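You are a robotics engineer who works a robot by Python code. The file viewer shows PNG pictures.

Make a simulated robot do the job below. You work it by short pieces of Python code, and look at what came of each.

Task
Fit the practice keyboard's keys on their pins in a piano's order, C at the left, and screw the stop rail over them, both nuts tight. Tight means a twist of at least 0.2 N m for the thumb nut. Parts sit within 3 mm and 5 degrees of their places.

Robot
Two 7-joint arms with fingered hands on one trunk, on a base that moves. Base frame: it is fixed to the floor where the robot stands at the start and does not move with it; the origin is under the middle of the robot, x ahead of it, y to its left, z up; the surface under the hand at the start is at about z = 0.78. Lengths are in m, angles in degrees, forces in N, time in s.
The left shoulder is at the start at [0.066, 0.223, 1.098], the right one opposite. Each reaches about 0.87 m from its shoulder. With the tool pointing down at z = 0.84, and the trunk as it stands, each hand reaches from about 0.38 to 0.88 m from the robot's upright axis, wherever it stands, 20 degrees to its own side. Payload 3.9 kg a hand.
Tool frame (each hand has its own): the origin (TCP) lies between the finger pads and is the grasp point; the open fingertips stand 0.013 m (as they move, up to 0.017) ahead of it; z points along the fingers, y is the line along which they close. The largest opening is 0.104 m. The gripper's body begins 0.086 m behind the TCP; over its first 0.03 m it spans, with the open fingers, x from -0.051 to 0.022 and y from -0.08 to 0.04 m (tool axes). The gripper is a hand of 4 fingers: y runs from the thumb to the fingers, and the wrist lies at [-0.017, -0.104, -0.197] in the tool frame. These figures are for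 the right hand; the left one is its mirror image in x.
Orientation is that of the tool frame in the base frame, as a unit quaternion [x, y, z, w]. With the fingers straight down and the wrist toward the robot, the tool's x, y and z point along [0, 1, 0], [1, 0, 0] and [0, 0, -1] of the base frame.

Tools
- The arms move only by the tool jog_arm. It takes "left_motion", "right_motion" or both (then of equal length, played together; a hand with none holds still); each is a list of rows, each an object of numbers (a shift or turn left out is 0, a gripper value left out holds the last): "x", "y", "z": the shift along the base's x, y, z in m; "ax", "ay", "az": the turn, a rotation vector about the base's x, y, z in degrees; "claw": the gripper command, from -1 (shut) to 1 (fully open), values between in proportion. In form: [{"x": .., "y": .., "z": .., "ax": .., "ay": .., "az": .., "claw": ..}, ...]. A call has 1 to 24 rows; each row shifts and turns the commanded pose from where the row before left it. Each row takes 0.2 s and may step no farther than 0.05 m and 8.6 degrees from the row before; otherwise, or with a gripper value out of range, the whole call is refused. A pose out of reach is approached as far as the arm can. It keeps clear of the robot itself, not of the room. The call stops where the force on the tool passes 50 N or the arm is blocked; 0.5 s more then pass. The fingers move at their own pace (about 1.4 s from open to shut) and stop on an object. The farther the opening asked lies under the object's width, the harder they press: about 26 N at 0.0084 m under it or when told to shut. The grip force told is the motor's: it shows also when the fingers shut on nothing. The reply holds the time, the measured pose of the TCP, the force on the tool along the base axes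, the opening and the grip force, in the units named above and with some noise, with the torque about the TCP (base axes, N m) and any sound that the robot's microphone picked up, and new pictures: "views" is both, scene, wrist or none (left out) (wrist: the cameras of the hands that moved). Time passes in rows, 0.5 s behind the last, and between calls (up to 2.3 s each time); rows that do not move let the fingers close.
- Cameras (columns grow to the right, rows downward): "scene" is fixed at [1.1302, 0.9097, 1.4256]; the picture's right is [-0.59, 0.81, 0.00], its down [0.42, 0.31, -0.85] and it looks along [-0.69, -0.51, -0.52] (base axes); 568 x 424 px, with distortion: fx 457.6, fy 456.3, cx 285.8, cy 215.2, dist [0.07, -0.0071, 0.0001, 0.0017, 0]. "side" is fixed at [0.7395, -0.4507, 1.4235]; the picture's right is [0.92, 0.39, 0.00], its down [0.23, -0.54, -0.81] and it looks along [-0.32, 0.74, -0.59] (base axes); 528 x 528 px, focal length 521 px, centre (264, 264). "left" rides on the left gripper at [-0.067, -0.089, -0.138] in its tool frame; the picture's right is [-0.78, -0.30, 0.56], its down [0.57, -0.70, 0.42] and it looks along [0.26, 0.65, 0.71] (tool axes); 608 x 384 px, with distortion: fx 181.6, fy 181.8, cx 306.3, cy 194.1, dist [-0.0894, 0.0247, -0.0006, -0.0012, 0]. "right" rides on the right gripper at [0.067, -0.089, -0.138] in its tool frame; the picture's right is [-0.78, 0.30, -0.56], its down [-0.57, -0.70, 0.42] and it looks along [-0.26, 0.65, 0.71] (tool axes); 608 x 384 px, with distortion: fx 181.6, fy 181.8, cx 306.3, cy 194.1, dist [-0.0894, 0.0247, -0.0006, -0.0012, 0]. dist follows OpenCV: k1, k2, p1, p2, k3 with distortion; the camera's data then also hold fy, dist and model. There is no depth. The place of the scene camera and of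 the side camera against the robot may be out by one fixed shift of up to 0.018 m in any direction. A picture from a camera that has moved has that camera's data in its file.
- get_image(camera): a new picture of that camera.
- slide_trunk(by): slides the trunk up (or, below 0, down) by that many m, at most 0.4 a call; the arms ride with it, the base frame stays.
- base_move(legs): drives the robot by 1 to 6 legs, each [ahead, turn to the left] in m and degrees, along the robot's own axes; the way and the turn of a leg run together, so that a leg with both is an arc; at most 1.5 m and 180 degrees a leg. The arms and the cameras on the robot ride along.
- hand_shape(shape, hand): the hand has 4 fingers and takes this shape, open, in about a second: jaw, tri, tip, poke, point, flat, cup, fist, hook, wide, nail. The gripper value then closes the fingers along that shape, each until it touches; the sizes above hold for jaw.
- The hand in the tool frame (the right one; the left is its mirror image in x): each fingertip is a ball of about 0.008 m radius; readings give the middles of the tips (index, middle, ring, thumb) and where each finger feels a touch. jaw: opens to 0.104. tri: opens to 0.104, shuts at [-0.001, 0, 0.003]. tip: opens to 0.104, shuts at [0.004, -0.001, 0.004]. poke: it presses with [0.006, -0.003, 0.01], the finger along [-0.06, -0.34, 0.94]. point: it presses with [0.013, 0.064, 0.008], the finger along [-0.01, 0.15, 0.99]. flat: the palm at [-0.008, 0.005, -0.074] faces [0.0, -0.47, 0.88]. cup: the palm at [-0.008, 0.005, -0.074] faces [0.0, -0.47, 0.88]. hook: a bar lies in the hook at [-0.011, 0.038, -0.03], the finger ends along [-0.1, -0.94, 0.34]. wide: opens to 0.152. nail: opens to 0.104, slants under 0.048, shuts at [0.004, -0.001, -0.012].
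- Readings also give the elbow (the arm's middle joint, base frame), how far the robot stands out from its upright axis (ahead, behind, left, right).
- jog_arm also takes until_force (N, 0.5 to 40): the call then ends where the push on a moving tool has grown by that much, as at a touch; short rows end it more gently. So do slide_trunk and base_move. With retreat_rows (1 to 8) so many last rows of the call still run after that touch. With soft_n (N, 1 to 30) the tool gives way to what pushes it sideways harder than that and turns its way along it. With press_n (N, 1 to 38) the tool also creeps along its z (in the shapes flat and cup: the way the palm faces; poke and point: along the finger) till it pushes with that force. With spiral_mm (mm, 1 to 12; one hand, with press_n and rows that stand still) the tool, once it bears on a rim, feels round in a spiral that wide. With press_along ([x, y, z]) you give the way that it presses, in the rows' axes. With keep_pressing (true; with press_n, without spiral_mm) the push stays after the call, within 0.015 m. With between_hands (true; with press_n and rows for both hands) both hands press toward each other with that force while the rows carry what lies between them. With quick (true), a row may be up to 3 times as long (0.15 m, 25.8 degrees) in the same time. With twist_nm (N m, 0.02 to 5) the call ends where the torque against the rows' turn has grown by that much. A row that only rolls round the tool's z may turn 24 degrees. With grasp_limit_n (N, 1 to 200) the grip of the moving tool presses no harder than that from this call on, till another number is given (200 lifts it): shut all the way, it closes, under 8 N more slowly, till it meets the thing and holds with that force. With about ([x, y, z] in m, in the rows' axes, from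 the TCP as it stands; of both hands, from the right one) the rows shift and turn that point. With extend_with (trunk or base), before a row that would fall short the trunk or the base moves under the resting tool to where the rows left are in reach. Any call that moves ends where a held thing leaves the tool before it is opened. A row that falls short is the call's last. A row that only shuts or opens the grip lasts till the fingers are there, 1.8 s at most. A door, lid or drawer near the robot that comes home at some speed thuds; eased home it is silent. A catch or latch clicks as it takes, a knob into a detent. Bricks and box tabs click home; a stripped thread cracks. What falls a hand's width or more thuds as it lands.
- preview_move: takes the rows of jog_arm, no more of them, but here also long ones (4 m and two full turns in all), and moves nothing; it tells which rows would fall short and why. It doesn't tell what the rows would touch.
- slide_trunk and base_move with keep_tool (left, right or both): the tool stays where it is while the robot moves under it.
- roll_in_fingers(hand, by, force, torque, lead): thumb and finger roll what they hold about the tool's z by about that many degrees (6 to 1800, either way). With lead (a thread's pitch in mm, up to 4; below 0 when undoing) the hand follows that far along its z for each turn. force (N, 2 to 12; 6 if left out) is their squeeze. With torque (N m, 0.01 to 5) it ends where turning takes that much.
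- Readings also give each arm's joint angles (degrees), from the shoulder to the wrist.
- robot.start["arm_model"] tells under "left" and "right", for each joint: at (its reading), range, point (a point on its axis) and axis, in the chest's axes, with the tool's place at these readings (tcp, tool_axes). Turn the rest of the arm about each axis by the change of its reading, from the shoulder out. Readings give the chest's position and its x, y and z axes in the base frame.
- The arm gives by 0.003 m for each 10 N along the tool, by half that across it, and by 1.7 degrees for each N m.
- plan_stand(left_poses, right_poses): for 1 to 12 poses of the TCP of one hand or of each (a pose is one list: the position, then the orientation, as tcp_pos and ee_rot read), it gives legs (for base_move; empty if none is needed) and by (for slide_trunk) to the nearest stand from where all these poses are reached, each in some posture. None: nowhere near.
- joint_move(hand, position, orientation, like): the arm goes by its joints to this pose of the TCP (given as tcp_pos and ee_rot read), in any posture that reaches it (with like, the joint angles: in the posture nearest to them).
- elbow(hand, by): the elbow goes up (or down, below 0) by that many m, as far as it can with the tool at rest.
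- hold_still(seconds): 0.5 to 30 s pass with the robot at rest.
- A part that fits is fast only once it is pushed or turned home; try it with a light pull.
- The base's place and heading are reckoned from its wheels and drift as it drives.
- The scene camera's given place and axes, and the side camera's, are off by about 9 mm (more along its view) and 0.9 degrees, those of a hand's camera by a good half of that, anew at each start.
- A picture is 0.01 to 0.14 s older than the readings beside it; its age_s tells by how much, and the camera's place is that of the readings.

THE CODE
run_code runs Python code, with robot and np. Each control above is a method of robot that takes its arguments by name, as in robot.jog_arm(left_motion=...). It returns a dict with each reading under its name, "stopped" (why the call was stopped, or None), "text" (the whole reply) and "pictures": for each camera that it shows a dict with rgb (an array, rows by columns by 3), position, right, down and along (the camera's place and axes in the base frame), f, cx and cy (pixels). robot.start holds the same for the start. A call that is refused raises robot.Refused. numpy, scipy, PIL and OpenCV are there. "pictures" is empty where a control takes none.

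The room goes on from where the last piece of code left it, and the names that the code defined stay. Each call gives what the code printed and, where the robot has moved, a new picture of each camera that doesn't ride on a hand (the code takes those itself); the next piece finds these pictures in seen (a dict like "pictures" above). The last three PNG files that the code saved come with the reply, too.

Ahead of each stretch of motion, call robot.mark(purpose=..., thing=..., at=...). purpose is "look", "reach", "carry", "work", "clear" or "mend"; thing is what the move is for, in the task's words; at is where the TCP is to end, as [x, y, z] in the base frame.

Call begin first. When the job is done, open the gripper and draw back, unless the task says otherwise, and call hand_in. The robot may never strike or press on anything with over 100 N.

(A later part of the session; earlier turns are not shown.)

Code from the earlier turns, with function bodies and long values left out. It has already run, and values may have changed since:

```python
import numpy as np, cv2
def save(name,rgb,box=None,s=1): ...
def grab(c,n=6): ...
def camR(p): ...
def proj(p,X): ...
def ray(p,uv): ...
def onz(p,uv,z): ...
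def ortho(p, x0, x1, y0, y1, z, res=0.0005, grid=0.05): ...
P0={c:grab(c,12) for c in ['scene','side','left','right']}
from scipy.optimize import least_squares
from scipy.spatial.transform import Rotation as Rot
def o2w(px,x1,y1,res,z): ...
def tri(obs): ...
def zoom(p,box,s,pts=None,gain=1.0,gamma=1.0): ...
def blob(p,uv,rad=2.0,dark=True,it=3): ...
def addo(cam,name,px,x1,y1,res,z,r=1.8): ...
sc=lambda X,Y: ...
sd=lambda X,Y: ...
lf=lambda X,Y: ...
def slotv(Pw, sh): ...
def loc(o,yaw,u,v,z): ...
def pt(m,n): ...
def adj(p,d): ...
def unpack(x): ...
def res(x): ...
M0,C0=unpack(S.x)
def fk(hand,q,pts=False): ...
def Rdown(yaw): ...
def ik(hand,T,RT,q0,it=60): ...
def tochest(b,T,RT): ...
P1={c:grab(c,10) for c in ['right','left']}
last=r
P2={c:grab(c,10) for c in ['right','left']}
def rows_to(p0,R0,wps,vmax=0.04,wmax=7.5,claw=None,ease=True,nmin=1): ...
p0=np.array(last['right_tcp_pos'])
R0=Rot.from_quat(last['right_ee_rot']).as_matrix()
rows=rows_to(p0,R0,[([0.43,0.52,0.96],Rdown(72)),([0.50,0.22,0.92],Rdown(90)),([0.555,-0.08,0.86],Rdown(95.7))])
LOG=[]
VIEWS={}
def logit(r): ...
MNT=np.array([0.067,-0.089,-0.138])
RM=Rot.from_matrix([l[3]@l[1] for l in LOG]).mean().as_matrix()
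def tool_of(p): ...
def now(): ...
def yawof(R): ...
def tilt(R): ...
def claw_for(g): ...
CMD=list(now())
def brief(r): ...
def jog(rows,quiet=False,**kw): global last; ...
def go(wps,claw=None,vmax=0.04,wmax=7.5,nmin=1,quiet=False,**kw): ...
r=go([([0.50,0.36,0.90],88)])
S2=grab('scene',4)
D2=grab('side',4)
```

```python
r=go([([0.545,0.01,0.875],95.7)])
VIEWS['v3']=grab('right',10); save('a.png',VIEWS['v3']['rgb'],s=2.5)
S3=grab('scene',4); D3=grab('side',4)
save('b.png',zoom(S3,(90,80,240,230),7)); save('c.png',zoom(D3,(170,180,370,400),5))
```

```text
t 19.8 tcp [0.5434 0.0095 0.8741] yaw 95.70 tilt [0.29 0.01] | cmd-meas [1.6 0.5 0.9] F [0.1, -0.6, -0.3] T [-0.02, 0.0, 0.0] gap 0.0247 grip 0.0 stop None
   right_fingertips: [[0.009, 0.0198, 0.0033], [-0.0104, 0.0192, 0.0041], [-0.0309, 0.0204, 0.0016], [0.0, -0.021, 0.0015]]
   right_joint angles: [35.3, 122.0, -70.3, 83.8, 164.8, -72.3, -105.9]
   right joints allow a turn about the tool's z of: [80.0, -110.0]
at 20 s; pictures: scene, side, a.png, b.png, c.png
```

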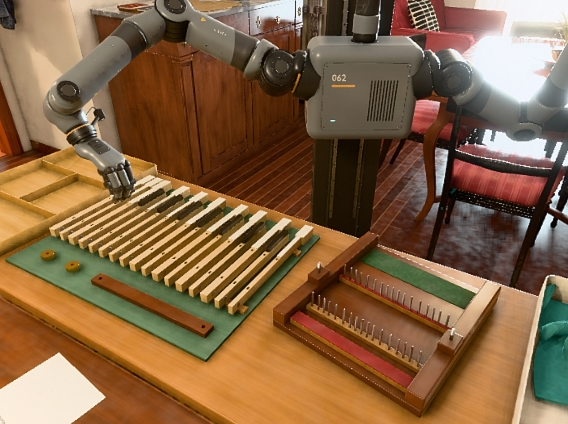

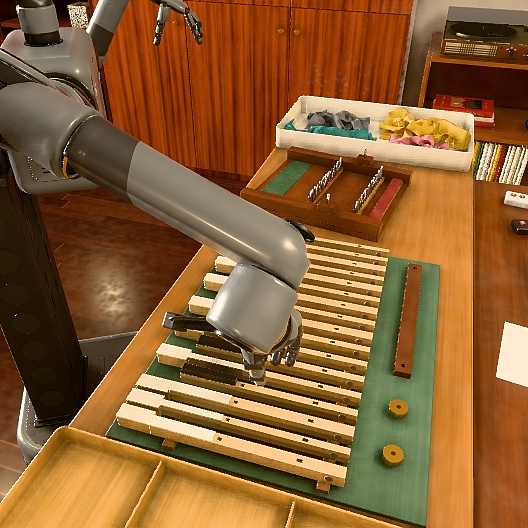

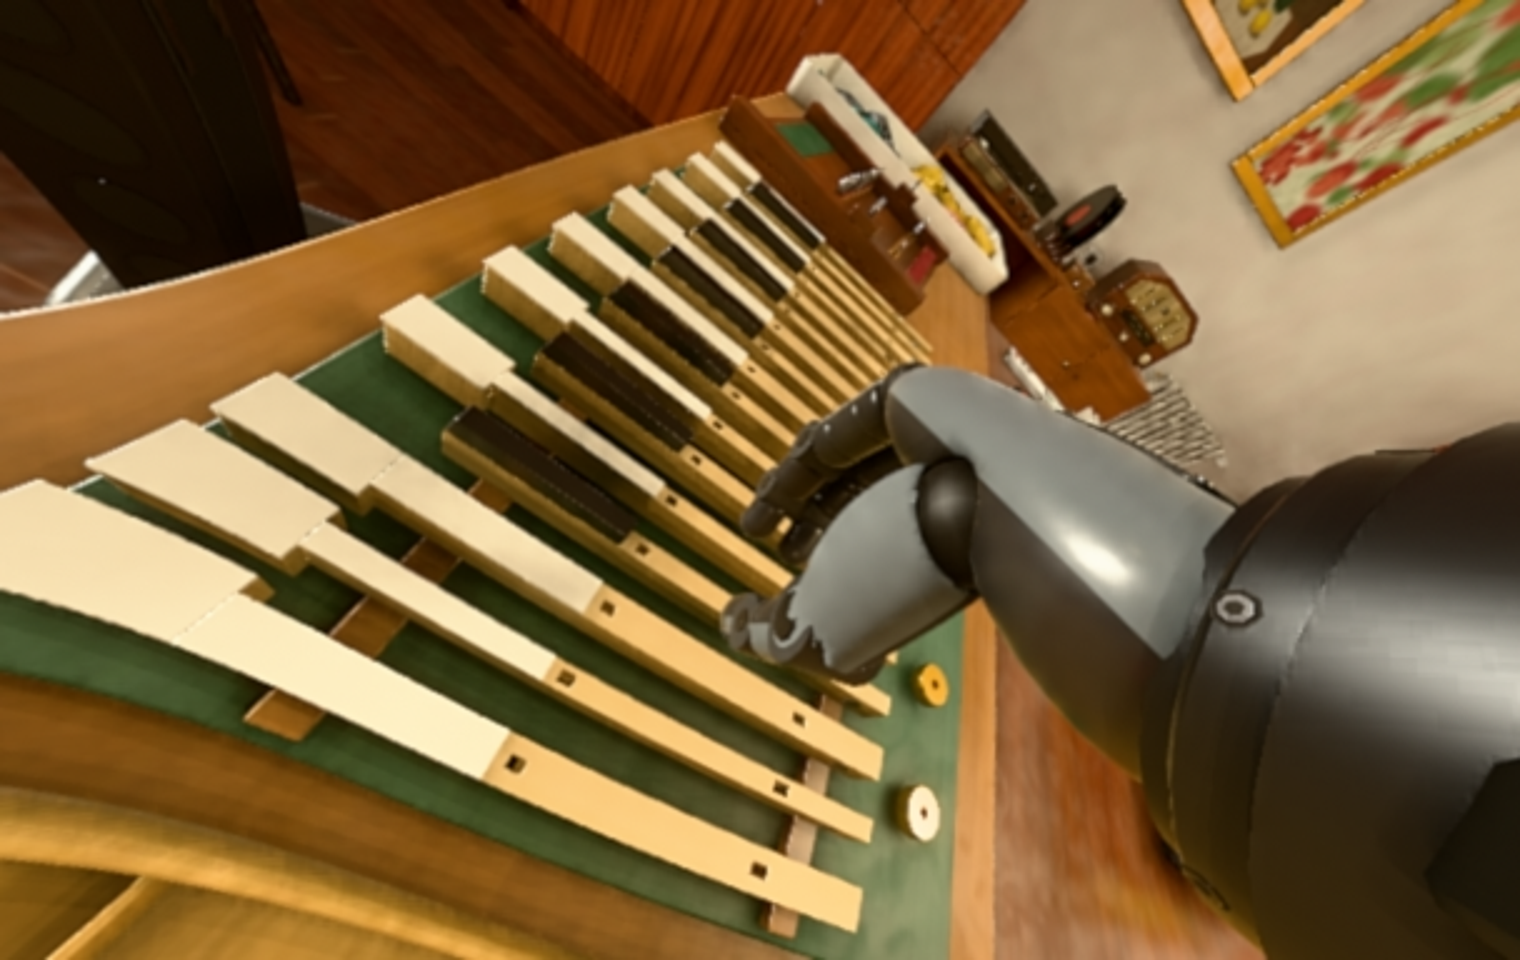

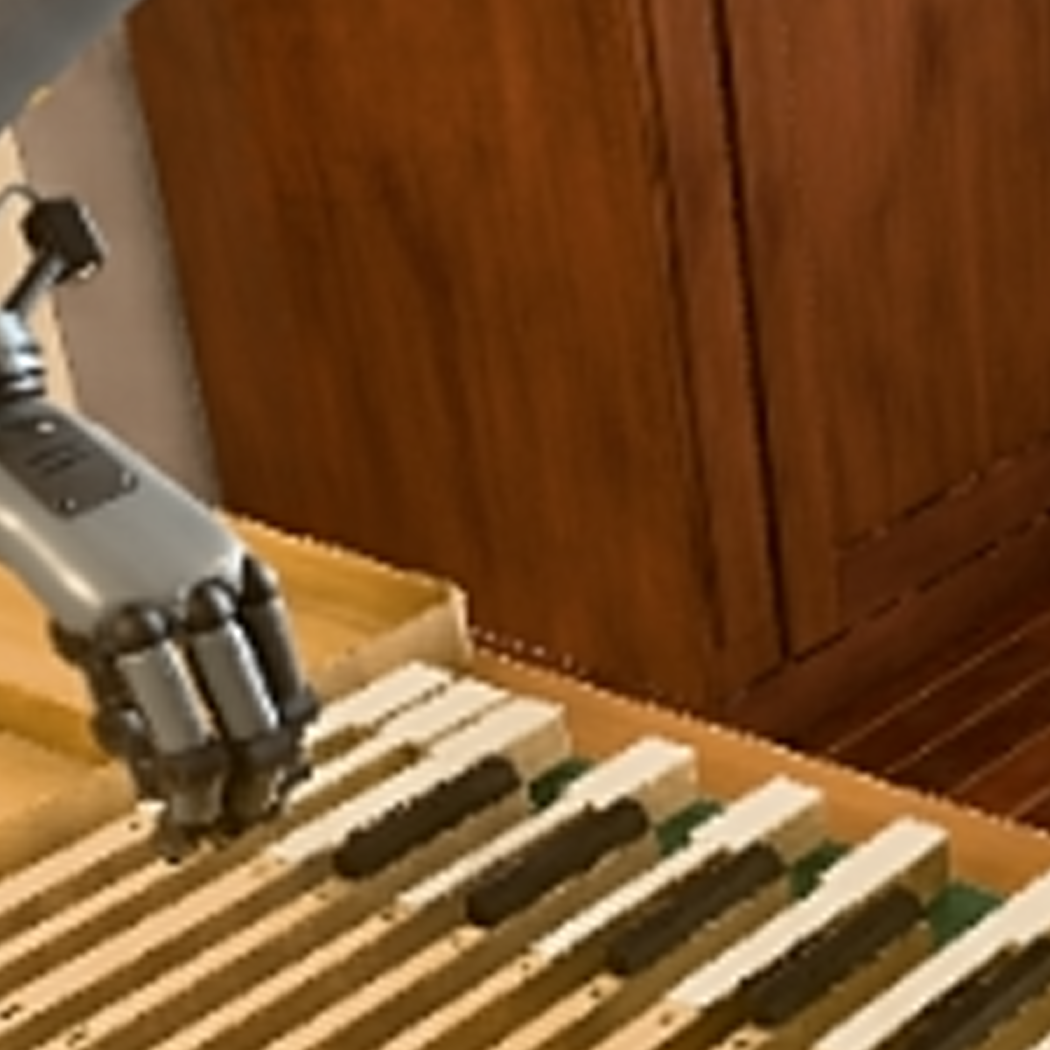

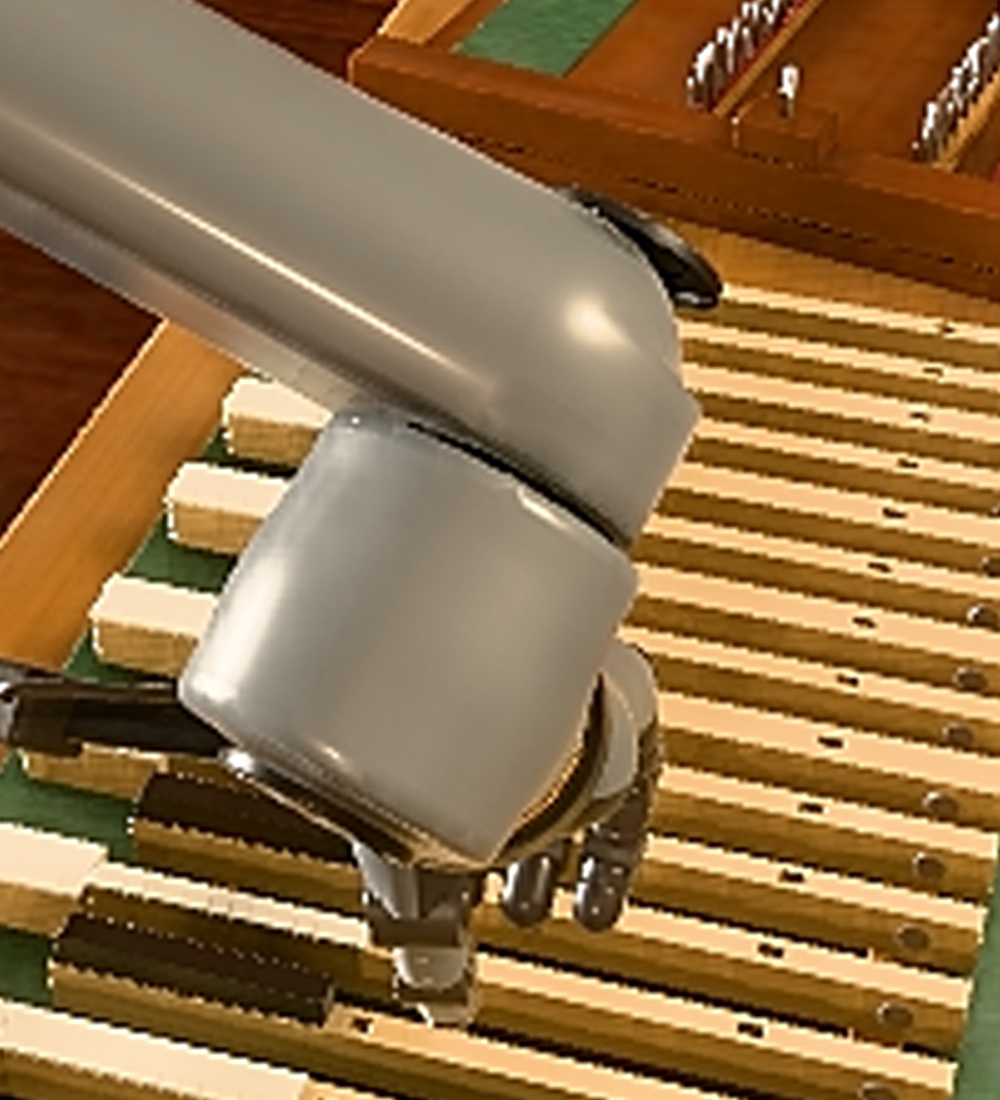

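```python
print([ (l[1].T@(l[2]-l[0])).round(4) for l in LOG])
def hcam(p,he):
    # hand-eye correction he (shift, rotation; both in the tool frame)
    t,R=tool_of(p); q=dict(p)
    q['position']=t+R@(MNT+he[:3]); Rc=RM@Rot.from_rotvec(he[3:]).as_matrix().T@R.T
    q['right'],q['down'],q['along']=Rc; return q
def patch(p,X0,ex,ey,hx,hy,res=0.0002):
    gx,gy=np.meshgrid(np.arange(-hx,hx+1e-9,res),np.arange(-hy,hy+1e-9,res))
    X=X0+gx[...,None]*ex+gy[...,None]*ey
    uv=proj(p,X).astype(np.float32)
    return cv2.remap(np.asarray(p['rgb'],np.float32),uv[...,0],uv[...,1],cv2.INTER_CUBIC),gx,gy
def hole(p,X0,ex,ey,slot=False,it=4):
    X0=np.array(X0,float)
    for i in range(it):
        im,gx,gy=patch(p,X0,ex,ey,0.0065 if slot else 0.005,0.0036)
        g=im[...,0]; hi=np.percentile(g,85); lo=g.min()
        w=np.clip((hi-0.2*(hi-lo)-g)/(0.35*(hi-lo)),0,1)
        X0=X0+(w*gx).sum()/w.sum()*ex+(w*gy).sum()/w.sum()*ey
    return proj(p,X0),w.sum()*0.04
man={'v1':{(0,0):(696,865),(1,0):(696,940),(0,1):(845,828),(1,1):(850,886),(2,1):(857,949)},
'v2':{(0,0):(676,486),(1,0):(657,531),(2,0):(637,583),(3,0):(612,642),(4,0):(584,713),(5,0):(552,796),(6,0):(512,895),(3,1):(794,713),(4,1):(783,776),(5,1):(771,848),(6,1):(757,932)},
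'v3':{(16,0):(515,763),(15,0):(565,677),(14,0):(607,607),(13,0):(642,549),(12,0):(671,500),(11,0):(696,459),(10,0):(717,425),(16,1):(759,870),(15,1):(780,788),(14,1):(798,719)}}
HO=[]
ex=np.array([np.cos(.099),np.sin(.099),0]); ey=np.array([-ex[1],ex[0],0])
for v,d in man.items():
    for k,px in d.items():
        uv0=(np.array(px)+.5)/2.5-.5; X=onz(VIEWS[v],uv0,0.813)
        uv,ar=hole(VIEWS[v],X,ex,ey,k[1]==1); HO.append((v,('h',)+k,uv)); print(v,k,(uv-uv0).round(2),round(ar,1),(1000*(X-pt(M0,('h',)+k))).round(1))
tips=np.array(last['right_fingertips']); t,R=tool_of(VIEWS['v3'])
th=np.linspace(0,2*np.pi,24)
def ballpts(p,c,r=0.008):
    d=c-p['position']; d/=np.linalg.norm(d); a=np.cross(d,[0,0,1]); a/=np.linalg.norm(a); b=np.cross(d,a)
    return proj(p,c+r*(np.outer(np.cos(th),a)+np.outer(np.sin(th),b)))
t,R=tool_of(VIEWS['v1']); tips1=np.array([[0.0079, 0.0165, 0.0027], [-0.0104, 0.0192, 0.0041], [-0.0309, 0.0204, 0.0016], [0.0007, -0.0185, 0.0018]])
a=zoom(VIEWS['v1'],(275,185,345,270),10,np.vstack([ballpts(VIEWS['v1'],t+R@c) for c in tips1]),gamma=0.6)
t,R=tool_of(VIEWS['v2'])
b=zoom(VIEWS['v2'],(275,185,345,270),10,np.vstack([ballpts(VIEWS['v2'],t+R@c) for c in tips]),gamma=0.6)
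save('a.png',np.hstack([a,b]))
save('b.png',ortho(VIEWS['v3'],0.35,0.76,-0.11,0.05,0.813,0.0003).transpose(1,0,2)[::-1,::-1])
```

```text
[array([ 0.0668, -0.0893, -0.1378]), array([ 0.0674, -0.0891, -0.1365]), array([ 0.0671, -0.0888, -0.1362]), array([ 0.0682, -0.0907, -0.1359]), array([ 0.067 , -0.09  , -0.1368])]
v1 (0, 0) [-0.03  0.1 ] 25.1 [-5.4  3.6  0.3]
v1 (1, 0) [-1.23  0.48] 35.6 [-5.6  3.6  0.3]
v1 (0, 1) [-0.34  0.11] 34.3 [-6.7  3.3  0.3]
v1 (1, 1) [-0.02 -0.17] 31.0 [-7.9  3.4  0.3]
v1 (2, 1) [-0.21  0.32] 22.0 [-7.9  3.9  0.3]
v2 (0, 0) [-0.11 -0.2 ] 25.8 [-5.9  1.8  0.3]
v2 (1, 0) [ 0.11 -0.13] 26.0 [-6.3  1.4  0.3]
v2 (2, 0) [-0.09 -0.18] 26.6 [-5.9  1.6  0.3]
v2 (3, 0) [0.04 0.06] 29.8 [-6.7  1.9  0.3]
v2 (4, 0) [0.1 0. ] 29.3 [-6.7  1.6  0.3]
v2 (5, 0) [-0.14 -0.36] 30.1 [-6.5  1.6  0.3]
v2 (6, 0) [-0.06  0.42] 28.9 [-6.9  2.1  0.3]
v2 (3, 1) [-0.3   0.09] 33.8 [-6.9  1.1  0.3]
v2 (4, 1) [0.1  0.22] 34.6 [-7.6  1.1  0.3]
v2 (5, 1) [0.2  0.08] 35.1 [-7.9  1.3  0.3]
v2 (6, 1) [0.17 0.04] 34.5 [-8.2  1.4  0.3]
v3 (16, 0) [-0.12  0.2 ] 24.5 [-9.2  4.8  0.3]
v3 (15, 0) [0.33 0.34] 31.0 [-9.3  4.9  0.3]
v3 (14, 0) [0.06 0.15] 29.7 [-9.   5.1  0.3]
v3 (13, 0) [-0.29 -0.51] 28.5 [-8.7  5.2  0.3]
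v3 (12, 0) [-0.15  0.07] 26.8 [-8.8  5.5  0.3]
v3 (11, 0) [-0.1   0.16] 25.8 [-8.6  5.9  0.3]
v3 (10, 0) [ 0.18 -0.15] 31.7 [-8.3  5.6  0.3]
v3 (16, 1) [-0.14  0.08] 35.5 [-9.4  4.1  0.3]
v3 (15, 1) [0.18 0.15] 37.0 [-9.6  4.   0.3]
v3 (14, 1) [ 0.14 -0.08] 33.5 [-9.4  3.8  0.3]
at 20 s; pictures: a.png, b.png
```

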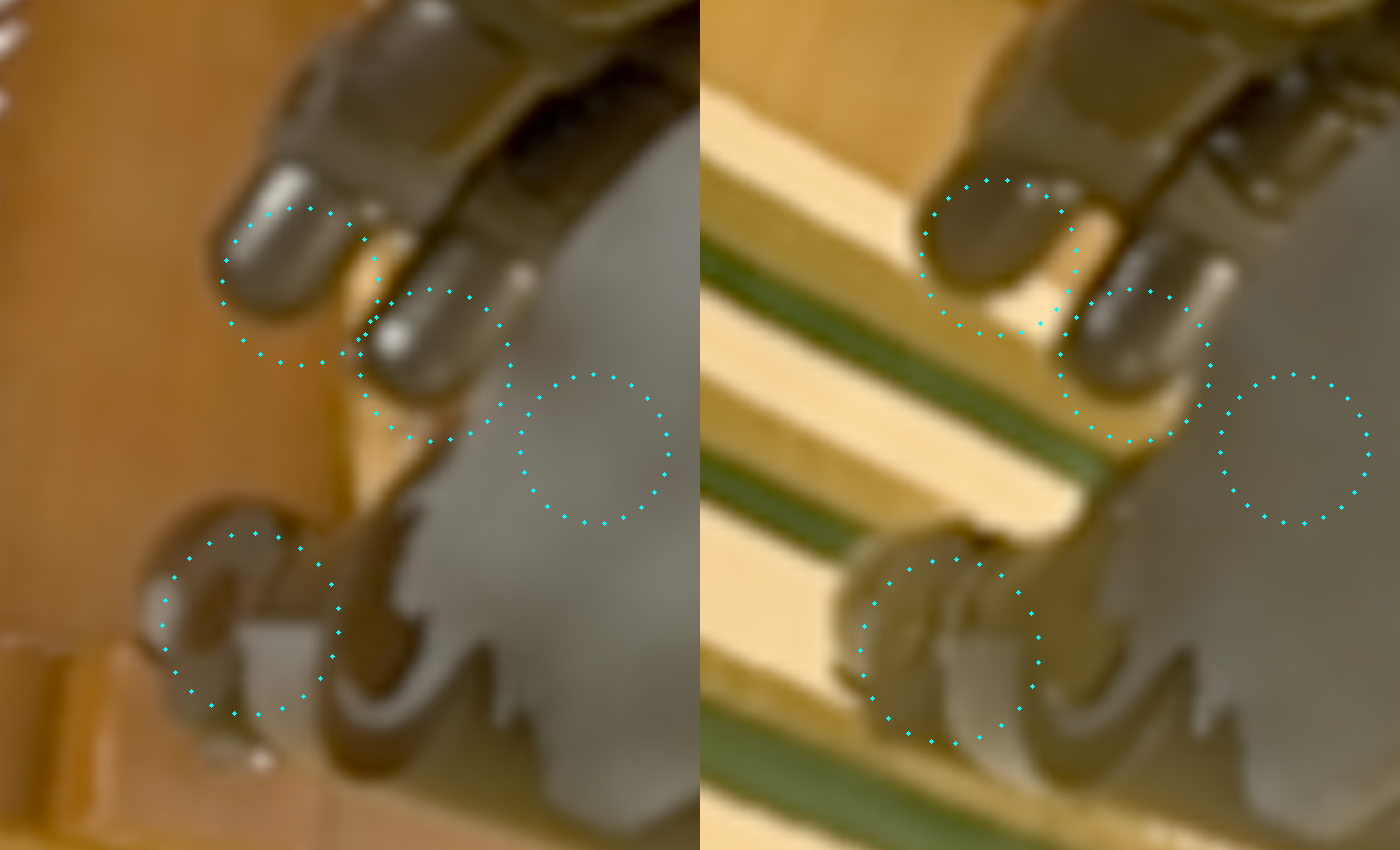

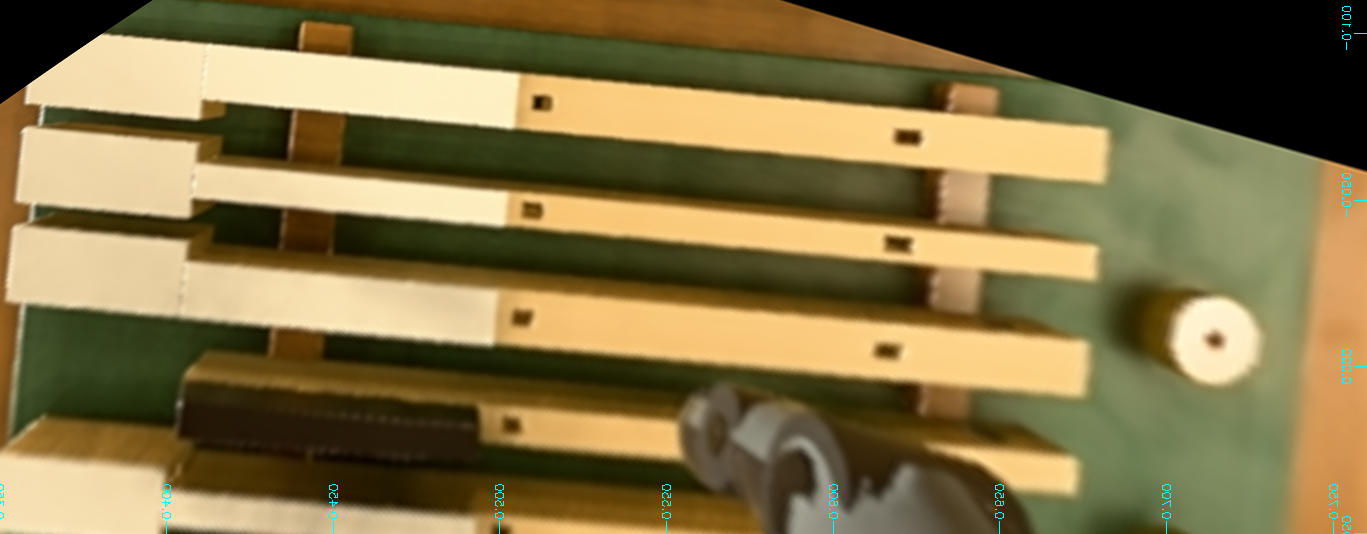

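```python
HO=[o for o in HO if not (o[0]=='v1' and o[1] in [('h',1,0),('h',2,1)])]
def fit1(HO,free_scale=False):
    def un(x):
        m=dict(M0); m.update(mx=x[6],my=x[7],myaw=x[8],mz=x[9],mp=x[10] if free_scale else 0.032,hs=x[11] if free_scale else 0.110); return x[:6],m
    def rs(x):
        he,m=un(x); C={v:hcam(VIEWS[v],he) for v in VIEWS}
        return np.r_[np.concatenate([(proj(C[v],pt(m,n))-uv)/0.2 for v,n,uv in HO]),he[:3]/0.003,he[3:]/0.006,(x[10]-0.032)/0.01,(x[11]-0.11)/0.01]
    S=least_squares(rs,np.r_[np.zeros(6),0.465,0.431,0.099,0.813,0.032,0.11],x_scale=0.001,loss='soft_l1')
    cov=np.linalg.inv(S.jac.T@S.jac); he,m=un(S.x)
    print('he',(he[:3]*1000).round(2),np.degrees(he[3:]).round(3),'mat',S.x[6:].round(5),'sd',(np.sqrt(np.diag(cov))*1000).round(2),'rms px',(S.fun[:-8].std()*0.2).round(3))
    return he,m
he,M1=fit1(HO); fit1(HO,True)
c0=hcam(VIEWS['v0'],he)
save('a.png',ortho(c0,0.28,0.80,-0.1,0.5,M1['mz'],0.0005))
for k in [(i,j) for i in range(0,8) for j in (0,1)]:
    X=pt(M1,('h',)+k); uv0=proj(c0,X)
    if not(5<uv0[0]<603 and 5<uv0[1]<379): continue
    uv,ar=hole(c0,X,ex,ey,k[1]==1); print(k,uv.round(1),(uv-uv0).round(2),round(ar,1))
```

```text
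he [ 1.78 -3.38 -0.08] [-0.04  -1.009  0.158] mat [0.46634 0.42701 0.09394 0.81642 0.032   0.11   ] sd [ 1.2   2.04  3.    3.04  2.55  1.25  1.29  1.78  0.82  3.04 10.   10.  ] rms px 0.419
he [-7.45  0.26  0.05] [ 0.093 -0.897  0.126] mat [0.47528 0.42884 0.09315 0.81656 0.03183 0.10972] sd [1.35 1.85 3.   2.48 2.98 1.01 1.   1.7  0.65 3.02 0.02 0.3 ] rms px 0.129
(0, 0) [329.  308.9] [ 0.65 -0.99] 42.5
(0, 1) [350.6 280.1] [ 0.53 -1.1 ] 56.0
(1, 0) [334.2 324.3] [-0.86  3.21] 58.2
(1, 1) [356.6 289.7] [ 0.8  -1.03] 48.1
(2, 0) [342.3 331.3] [ 0.62 -0.88] 36.9
(2, 1) [362.4 299.4] [ 0.96 -0.93] 45.2
(3, 0) [348.3 346.7] [-0.04  3.53] 54.9
(3, 1) [367.2 308.4] [ 0.08 -1.43] 49.4
(4, 0) [355.9 353.4] [ 0.89 -0.93] 31.4
(4, 1) [373.9 318.2] [ 1.17 -1.04] 41.2
(5, 0) [362.5 365.1] [ 0.9  -0.41] 31.2
(5, 1) [378.4 327. ] [ 0.01 -1.7 ] 61.9
(6, 0) [369.2 376.5] [ 0.89 -0.42] 33.4
(6, 1) [385.1 337.4] [ 1.12 -0.74] 46.8
(7, 1) [389. 346.] [-0.65 -1.62] 57.8
at 20 s; pictures: a.png
```

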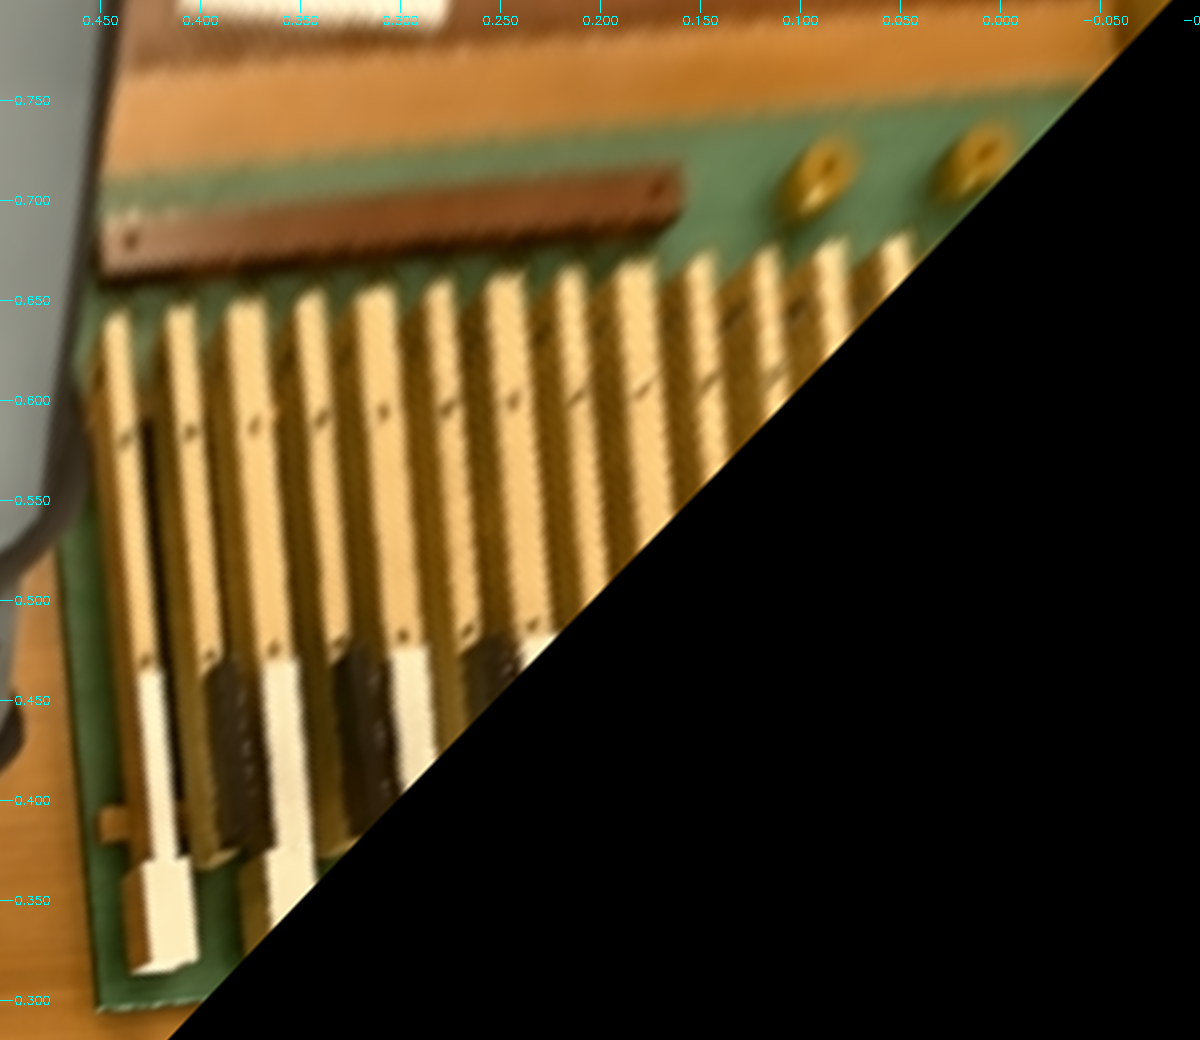

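```python
tipsO=np.array([[0.0114, 0.0588, 0.0031], [-0.0109, 0.0603, 0.0034], [-0.0356, 0.0599, -0.0003], [-0.0002, -0.0601, 0.0008]])
def tipsoverlay(p,tips,he,box,s,r=0.0064):
    t,R=tool_of(p); c=hcam(p,he)
    return zoom(p,box,s,np.vstack([ballpts(c,t+R@q,r) for q in tips]),gamma=0.6)
z6=np.zeros(6)
a=tipsoverlay(P1['right'],tipsO,z6,(295,160,345,210),14); b=tipsoverlay(P2['right'],tipsO,z6,(260,270,310,320),14)
c=tipsoverlay(P0['right'],tipsO,z6,(295,160,345,210),14); d=tipsoverlay(P0['right'],tipsO,z6,(260,270,310,320),14)
save('a.png',np.vstack([np.hstack([a,b]),np.hstack([c,d])]))
save('b.png',zoom(P0['side'],(175,185,305,275),11,gamma=0.6))
save('c.png',zoom(P0['scene'],(75,60,165,135),14,gamma=0.6))
```

```text
at 20 s; pictures: a.png, b.png, c.png
```

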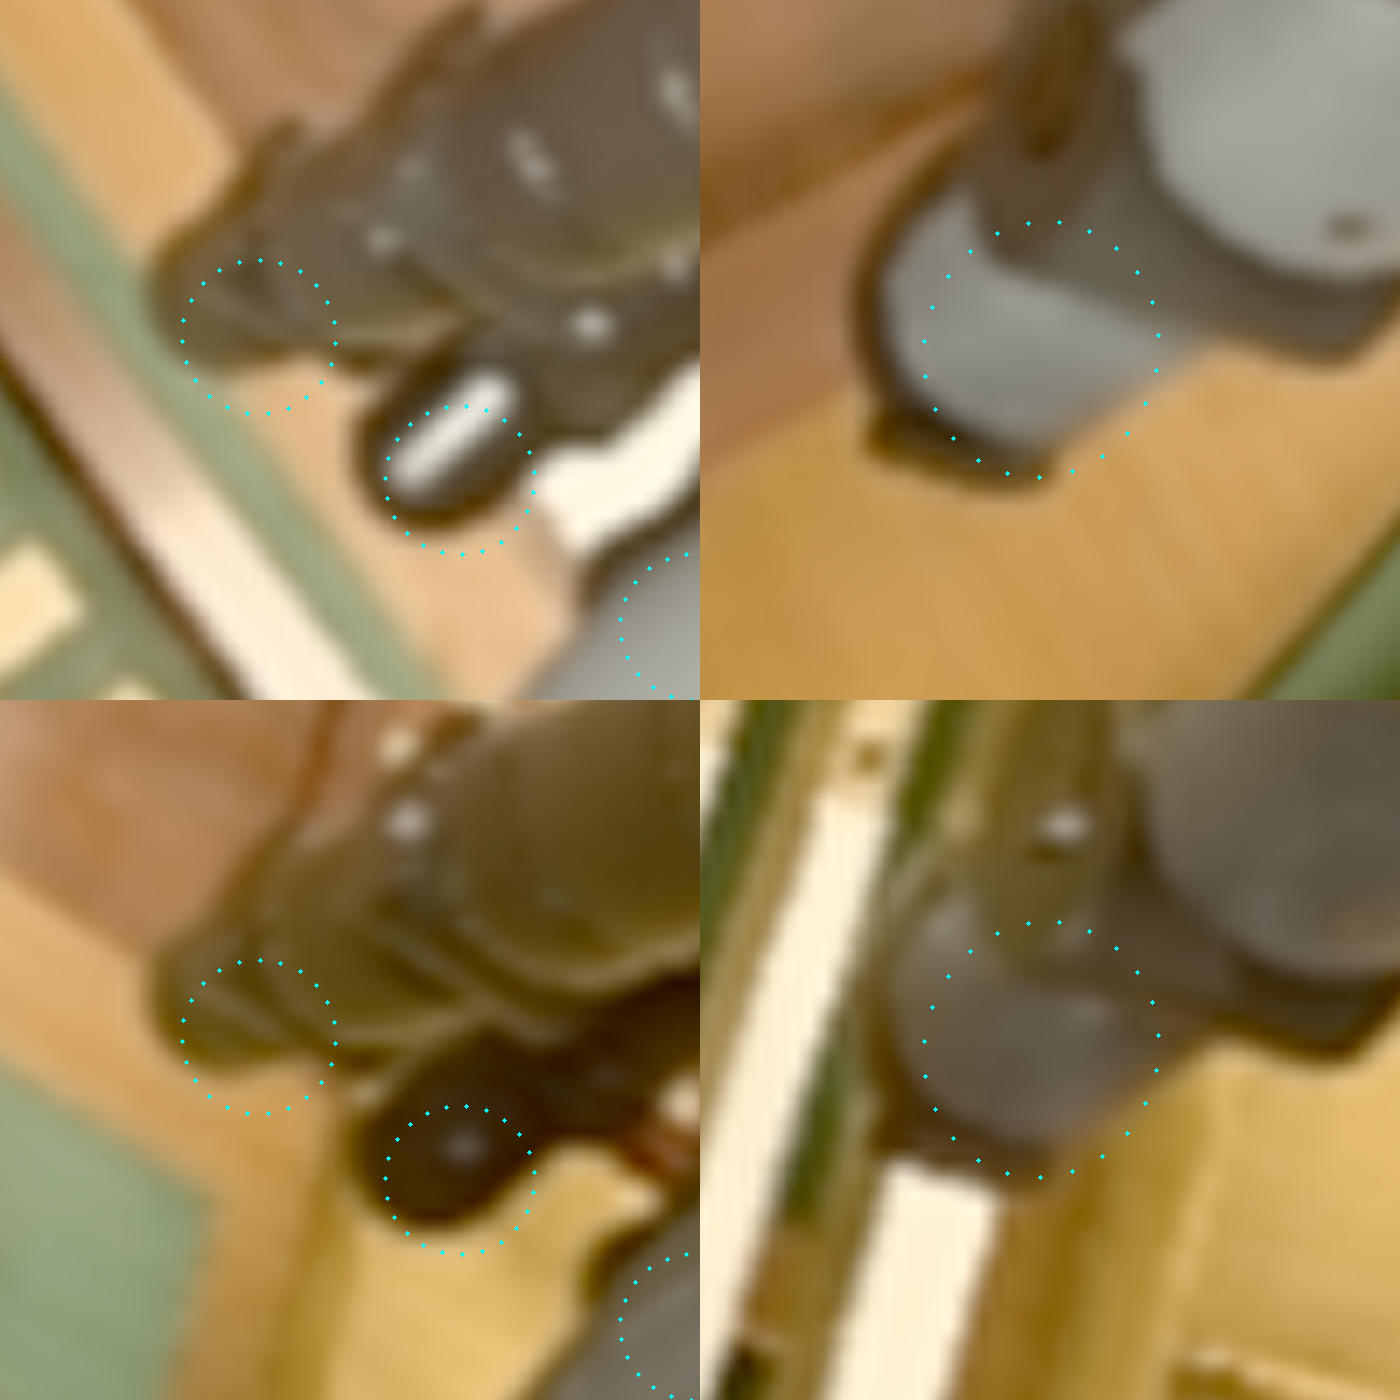

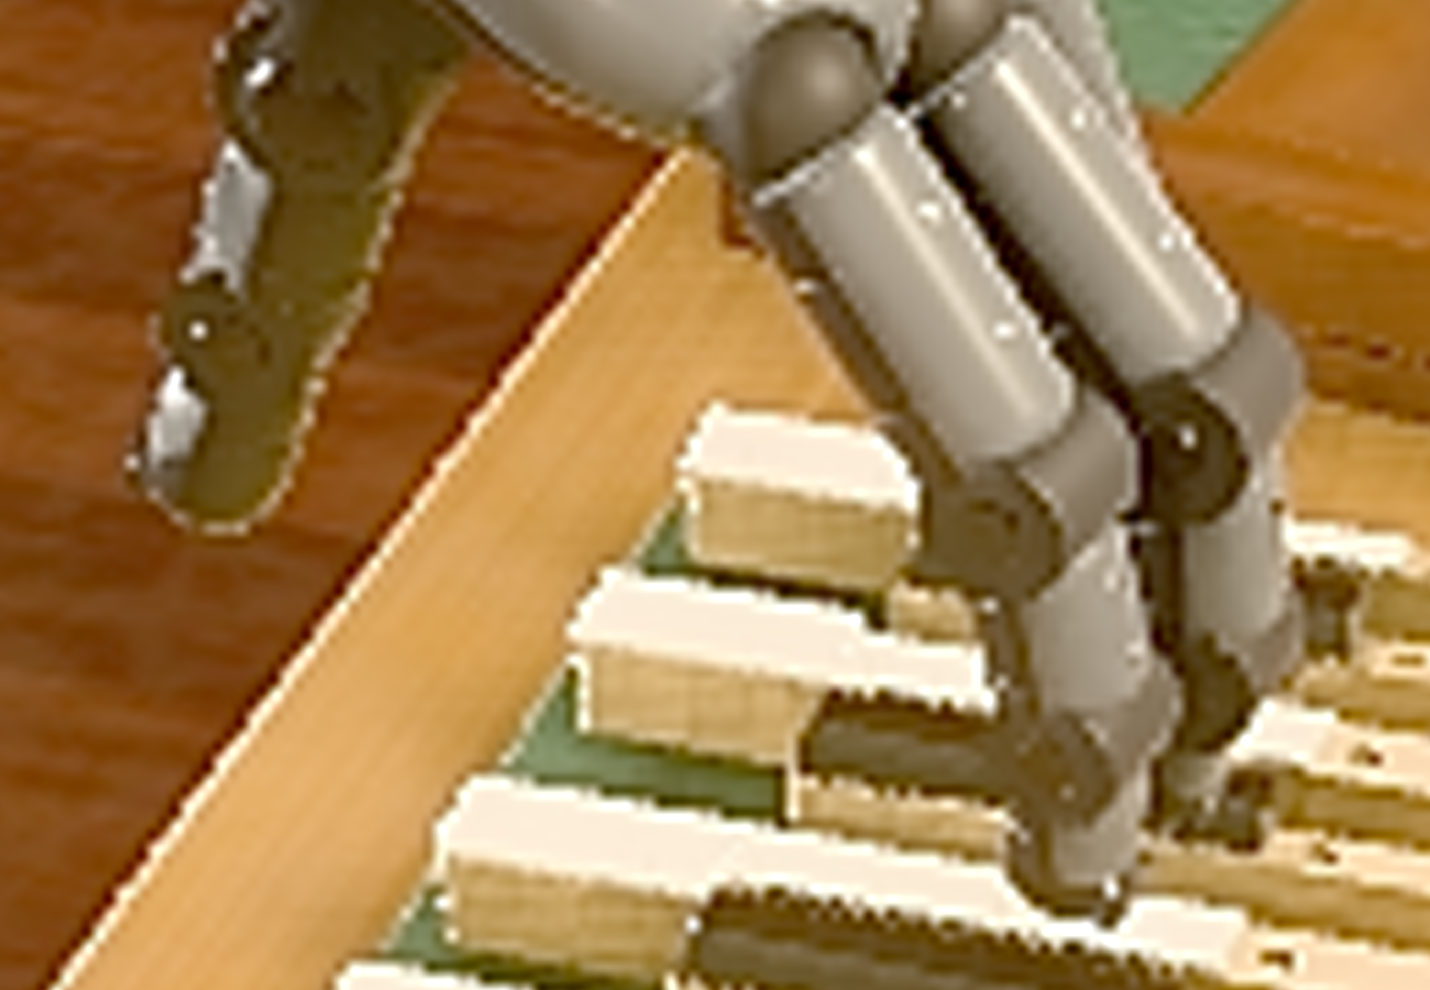

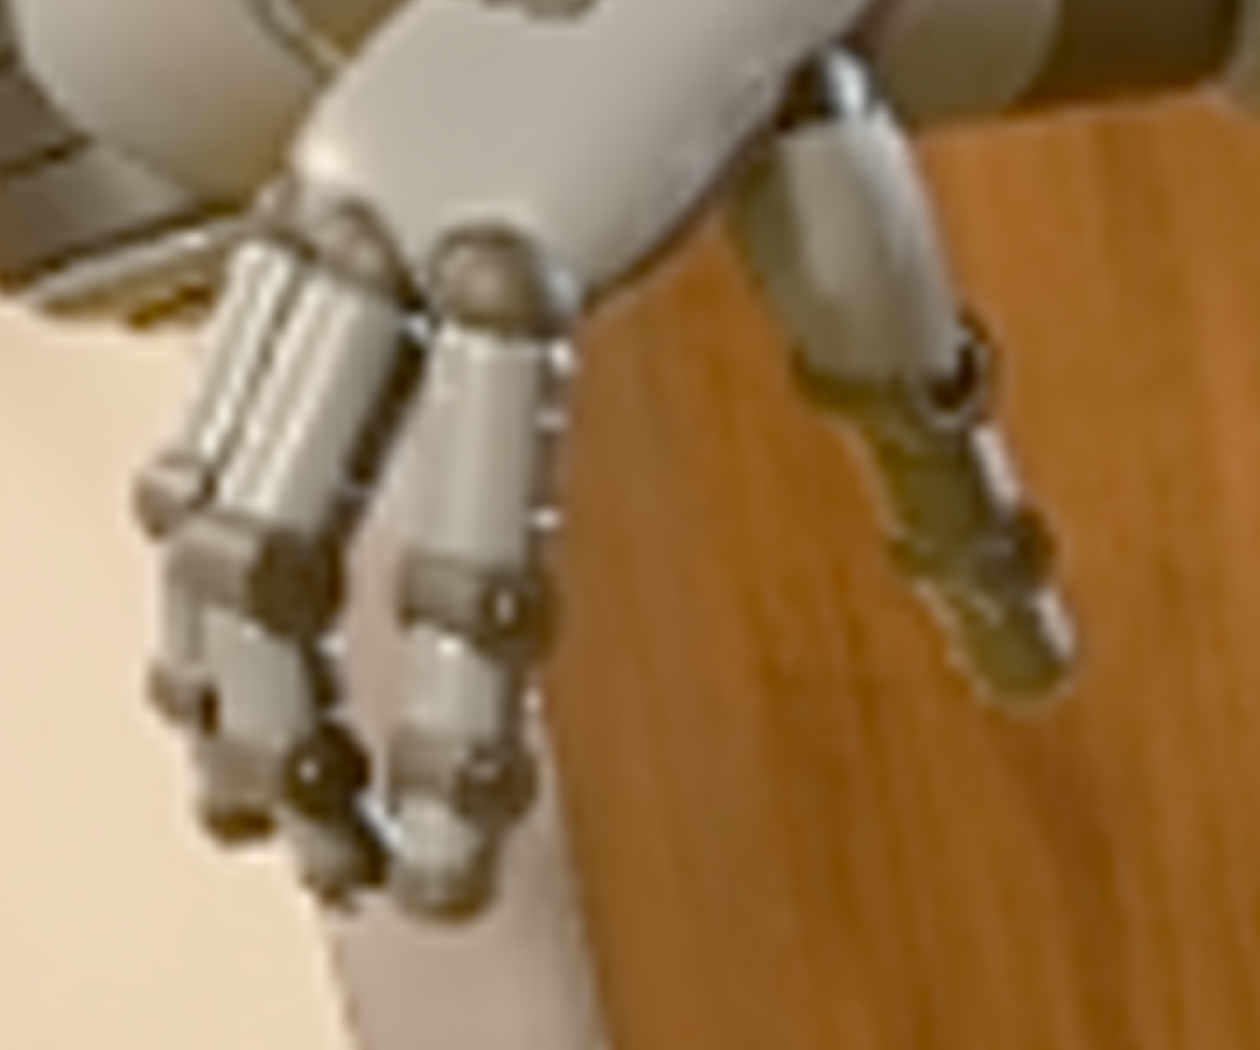

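```python
TIPO=[(tipsO[0],(310.9,181.3),0.6),(tipsO[1],(325.7,192.3),0.5),(tipsO[3],(281.6,292.1),1.0),(tips1[0],(302.5,211.2),0.5),(tips1[1],(317.3,219.0),0.5),(tips1[3],(298.2,243.7),1.0),(tips[0],(302.5,208.2),0.5)]
def toolcam(he):
    q=dict(VIEWS['v1']); q['position']=MNT+he[:3]; q['right'],q['down'],q['along']=RM@Rot.from_rotvec(he[3:]).as_matrix().T; return q
HO=[o for o in HO if o[0]!='v0']
for k,px in {(0,0):(146,661),(2,0):(274,649),(4,0):(402,636),(6,0):(532,624),(0,1):(126,437),(1,1):(190,432),(2,1):(254,425),(3,1):(321,419),(4,1):(383,412),(6,1):(513,402)}.items():
    uv0=proj(c0,o2w(px,0.80,0.5,0.0005,M1['mz'])); uv=blob(VIEWS['v0'],uv0,1.2); HO.append(('v0',('h',)+k,uv)); print((uv-uv0).round(2),end=' ')
def fit2(HO,usetips=True):
    def un(x):
        m=dict(M0); m.update(mx=x[6],my=x[7],myaw=x[8],mz=x[9],mp=x[10],hs=x[11]); return x[:6],m
    def rs(x):
        he,m=un(x); C={v:hcam(VIEWS[v],he) for v in VIEWS}; tc=toolcam(he)
        return np.r_[np.concatenate([(proj(C[v],pt(m,n))-uv)/(0.3 if v=='v0' else 0.2) for v,n,uv in HO]),np.concatenate([(proj(tc,a)-b)/s*usetips for a,b,s in TIPO]),he[:3]/0.003,he[3:]/0.008]
    S=least_squares(rs,np.r_[np.zeros(6),0.465,0.431,0.099,0.813,0.032,0.11],x_scale=0.001,loss='soft_l1')
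    cov=np.linalg.inv(S.jac.T@S.jac); he,m=un(S.x)
    print('\nhe',(he[:3]*1000).round(2),np.degrees(he[3:]).round(3),'mat',S.x[6:].round(5),'sd',(np.sqrt(np.diag(cov))*1000).round(2))
    for v in VIEWS:
        e=np.array([proj(hcam(VIEWS[v],he),pt(m,n))-uv for vv,n,uv in HO if vv==v])
        if len(e): print(v,e.mean(0).round(2),e.std(0).round(2))
    print([(proj(toolcam(he),a)-b).round(1) for a,b,s in TIPO])
    return he,m
fit2(HO,False); he,M1=fit2(HO)
save('a.png',zoom(VIEWS['v1'],(115,85,360,295),6,gamma=0.7))
save('b.png',zoom(VIEWS['v0'],(175,150,335,330),7,gamma=0.7))
save('c.png',zoom(VIEWS['v2'],(185,40,370,195),7,gamma=0.7))
```

```text
[-0.14 -0.21] [-0.17 -0.02] [0.07 0.09] [-0.14  0.24] [-0.28  0.08] [0.07 0.05] [-0.07  0.05] [0.14 0.08] [0.02 0.03] [ 0.01 -0.12] 
he [-4.1   1.4   0.06] [ 0.351 -0.393  0.109] mat [0.47004 0.42949 0.09363 0.8152  0.03189 0.10952] sd [1.11 1.63 2.99 2.24 2.09 1.04 0.78 1.37 0.58 3.02 0.01 0.26]
v0 [-0.1  -0.07] [0.13 0.2 ]
v1 [0.31 1.09] [0.24 0.07]
v2 [ 0.03 -0.08] [0.13 0.1 ]
v3 [-0.03  0.07] [0.13 0.24]
[array([-0.8,  0. ]), array([-1. , -0.5]), array([-3. ,  0.5]), array([-1.5, -0.3]), array([-2.6,  0. ]), array([-2.8,  1.1]), array([-1.6, -0.1])]

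he [-2.34  0.93  0.48] [ 0.453 -0.506  0.149] mat [0.46881 0.42867 0.0936  0.81457 0.0319  0.10977] sd [0.64 0.72 0.94 1.42 1.35 0.72 0.44 0.71 0.4  0.94 0.01 0.22]
v0 [-0.11 -0.02] [0.14 0.22]
v1 [0.29 1.13] [0.23 0.12]
v2 [ 0.05 -0.08] [0.12 0.12]
v3 [-0.04  0.06] [0.13 0.26]
[array([0.6, 0.1]), array([ 0.2, -0.5]), array([-0.8,  0.3]), array([ 0.1, -0.2]), array([-1.1,  0. ]), array([-1.,  1.]), array([-0.1, -0.1])]
at 20 s; pictures: a.png, b.png, c.png
```

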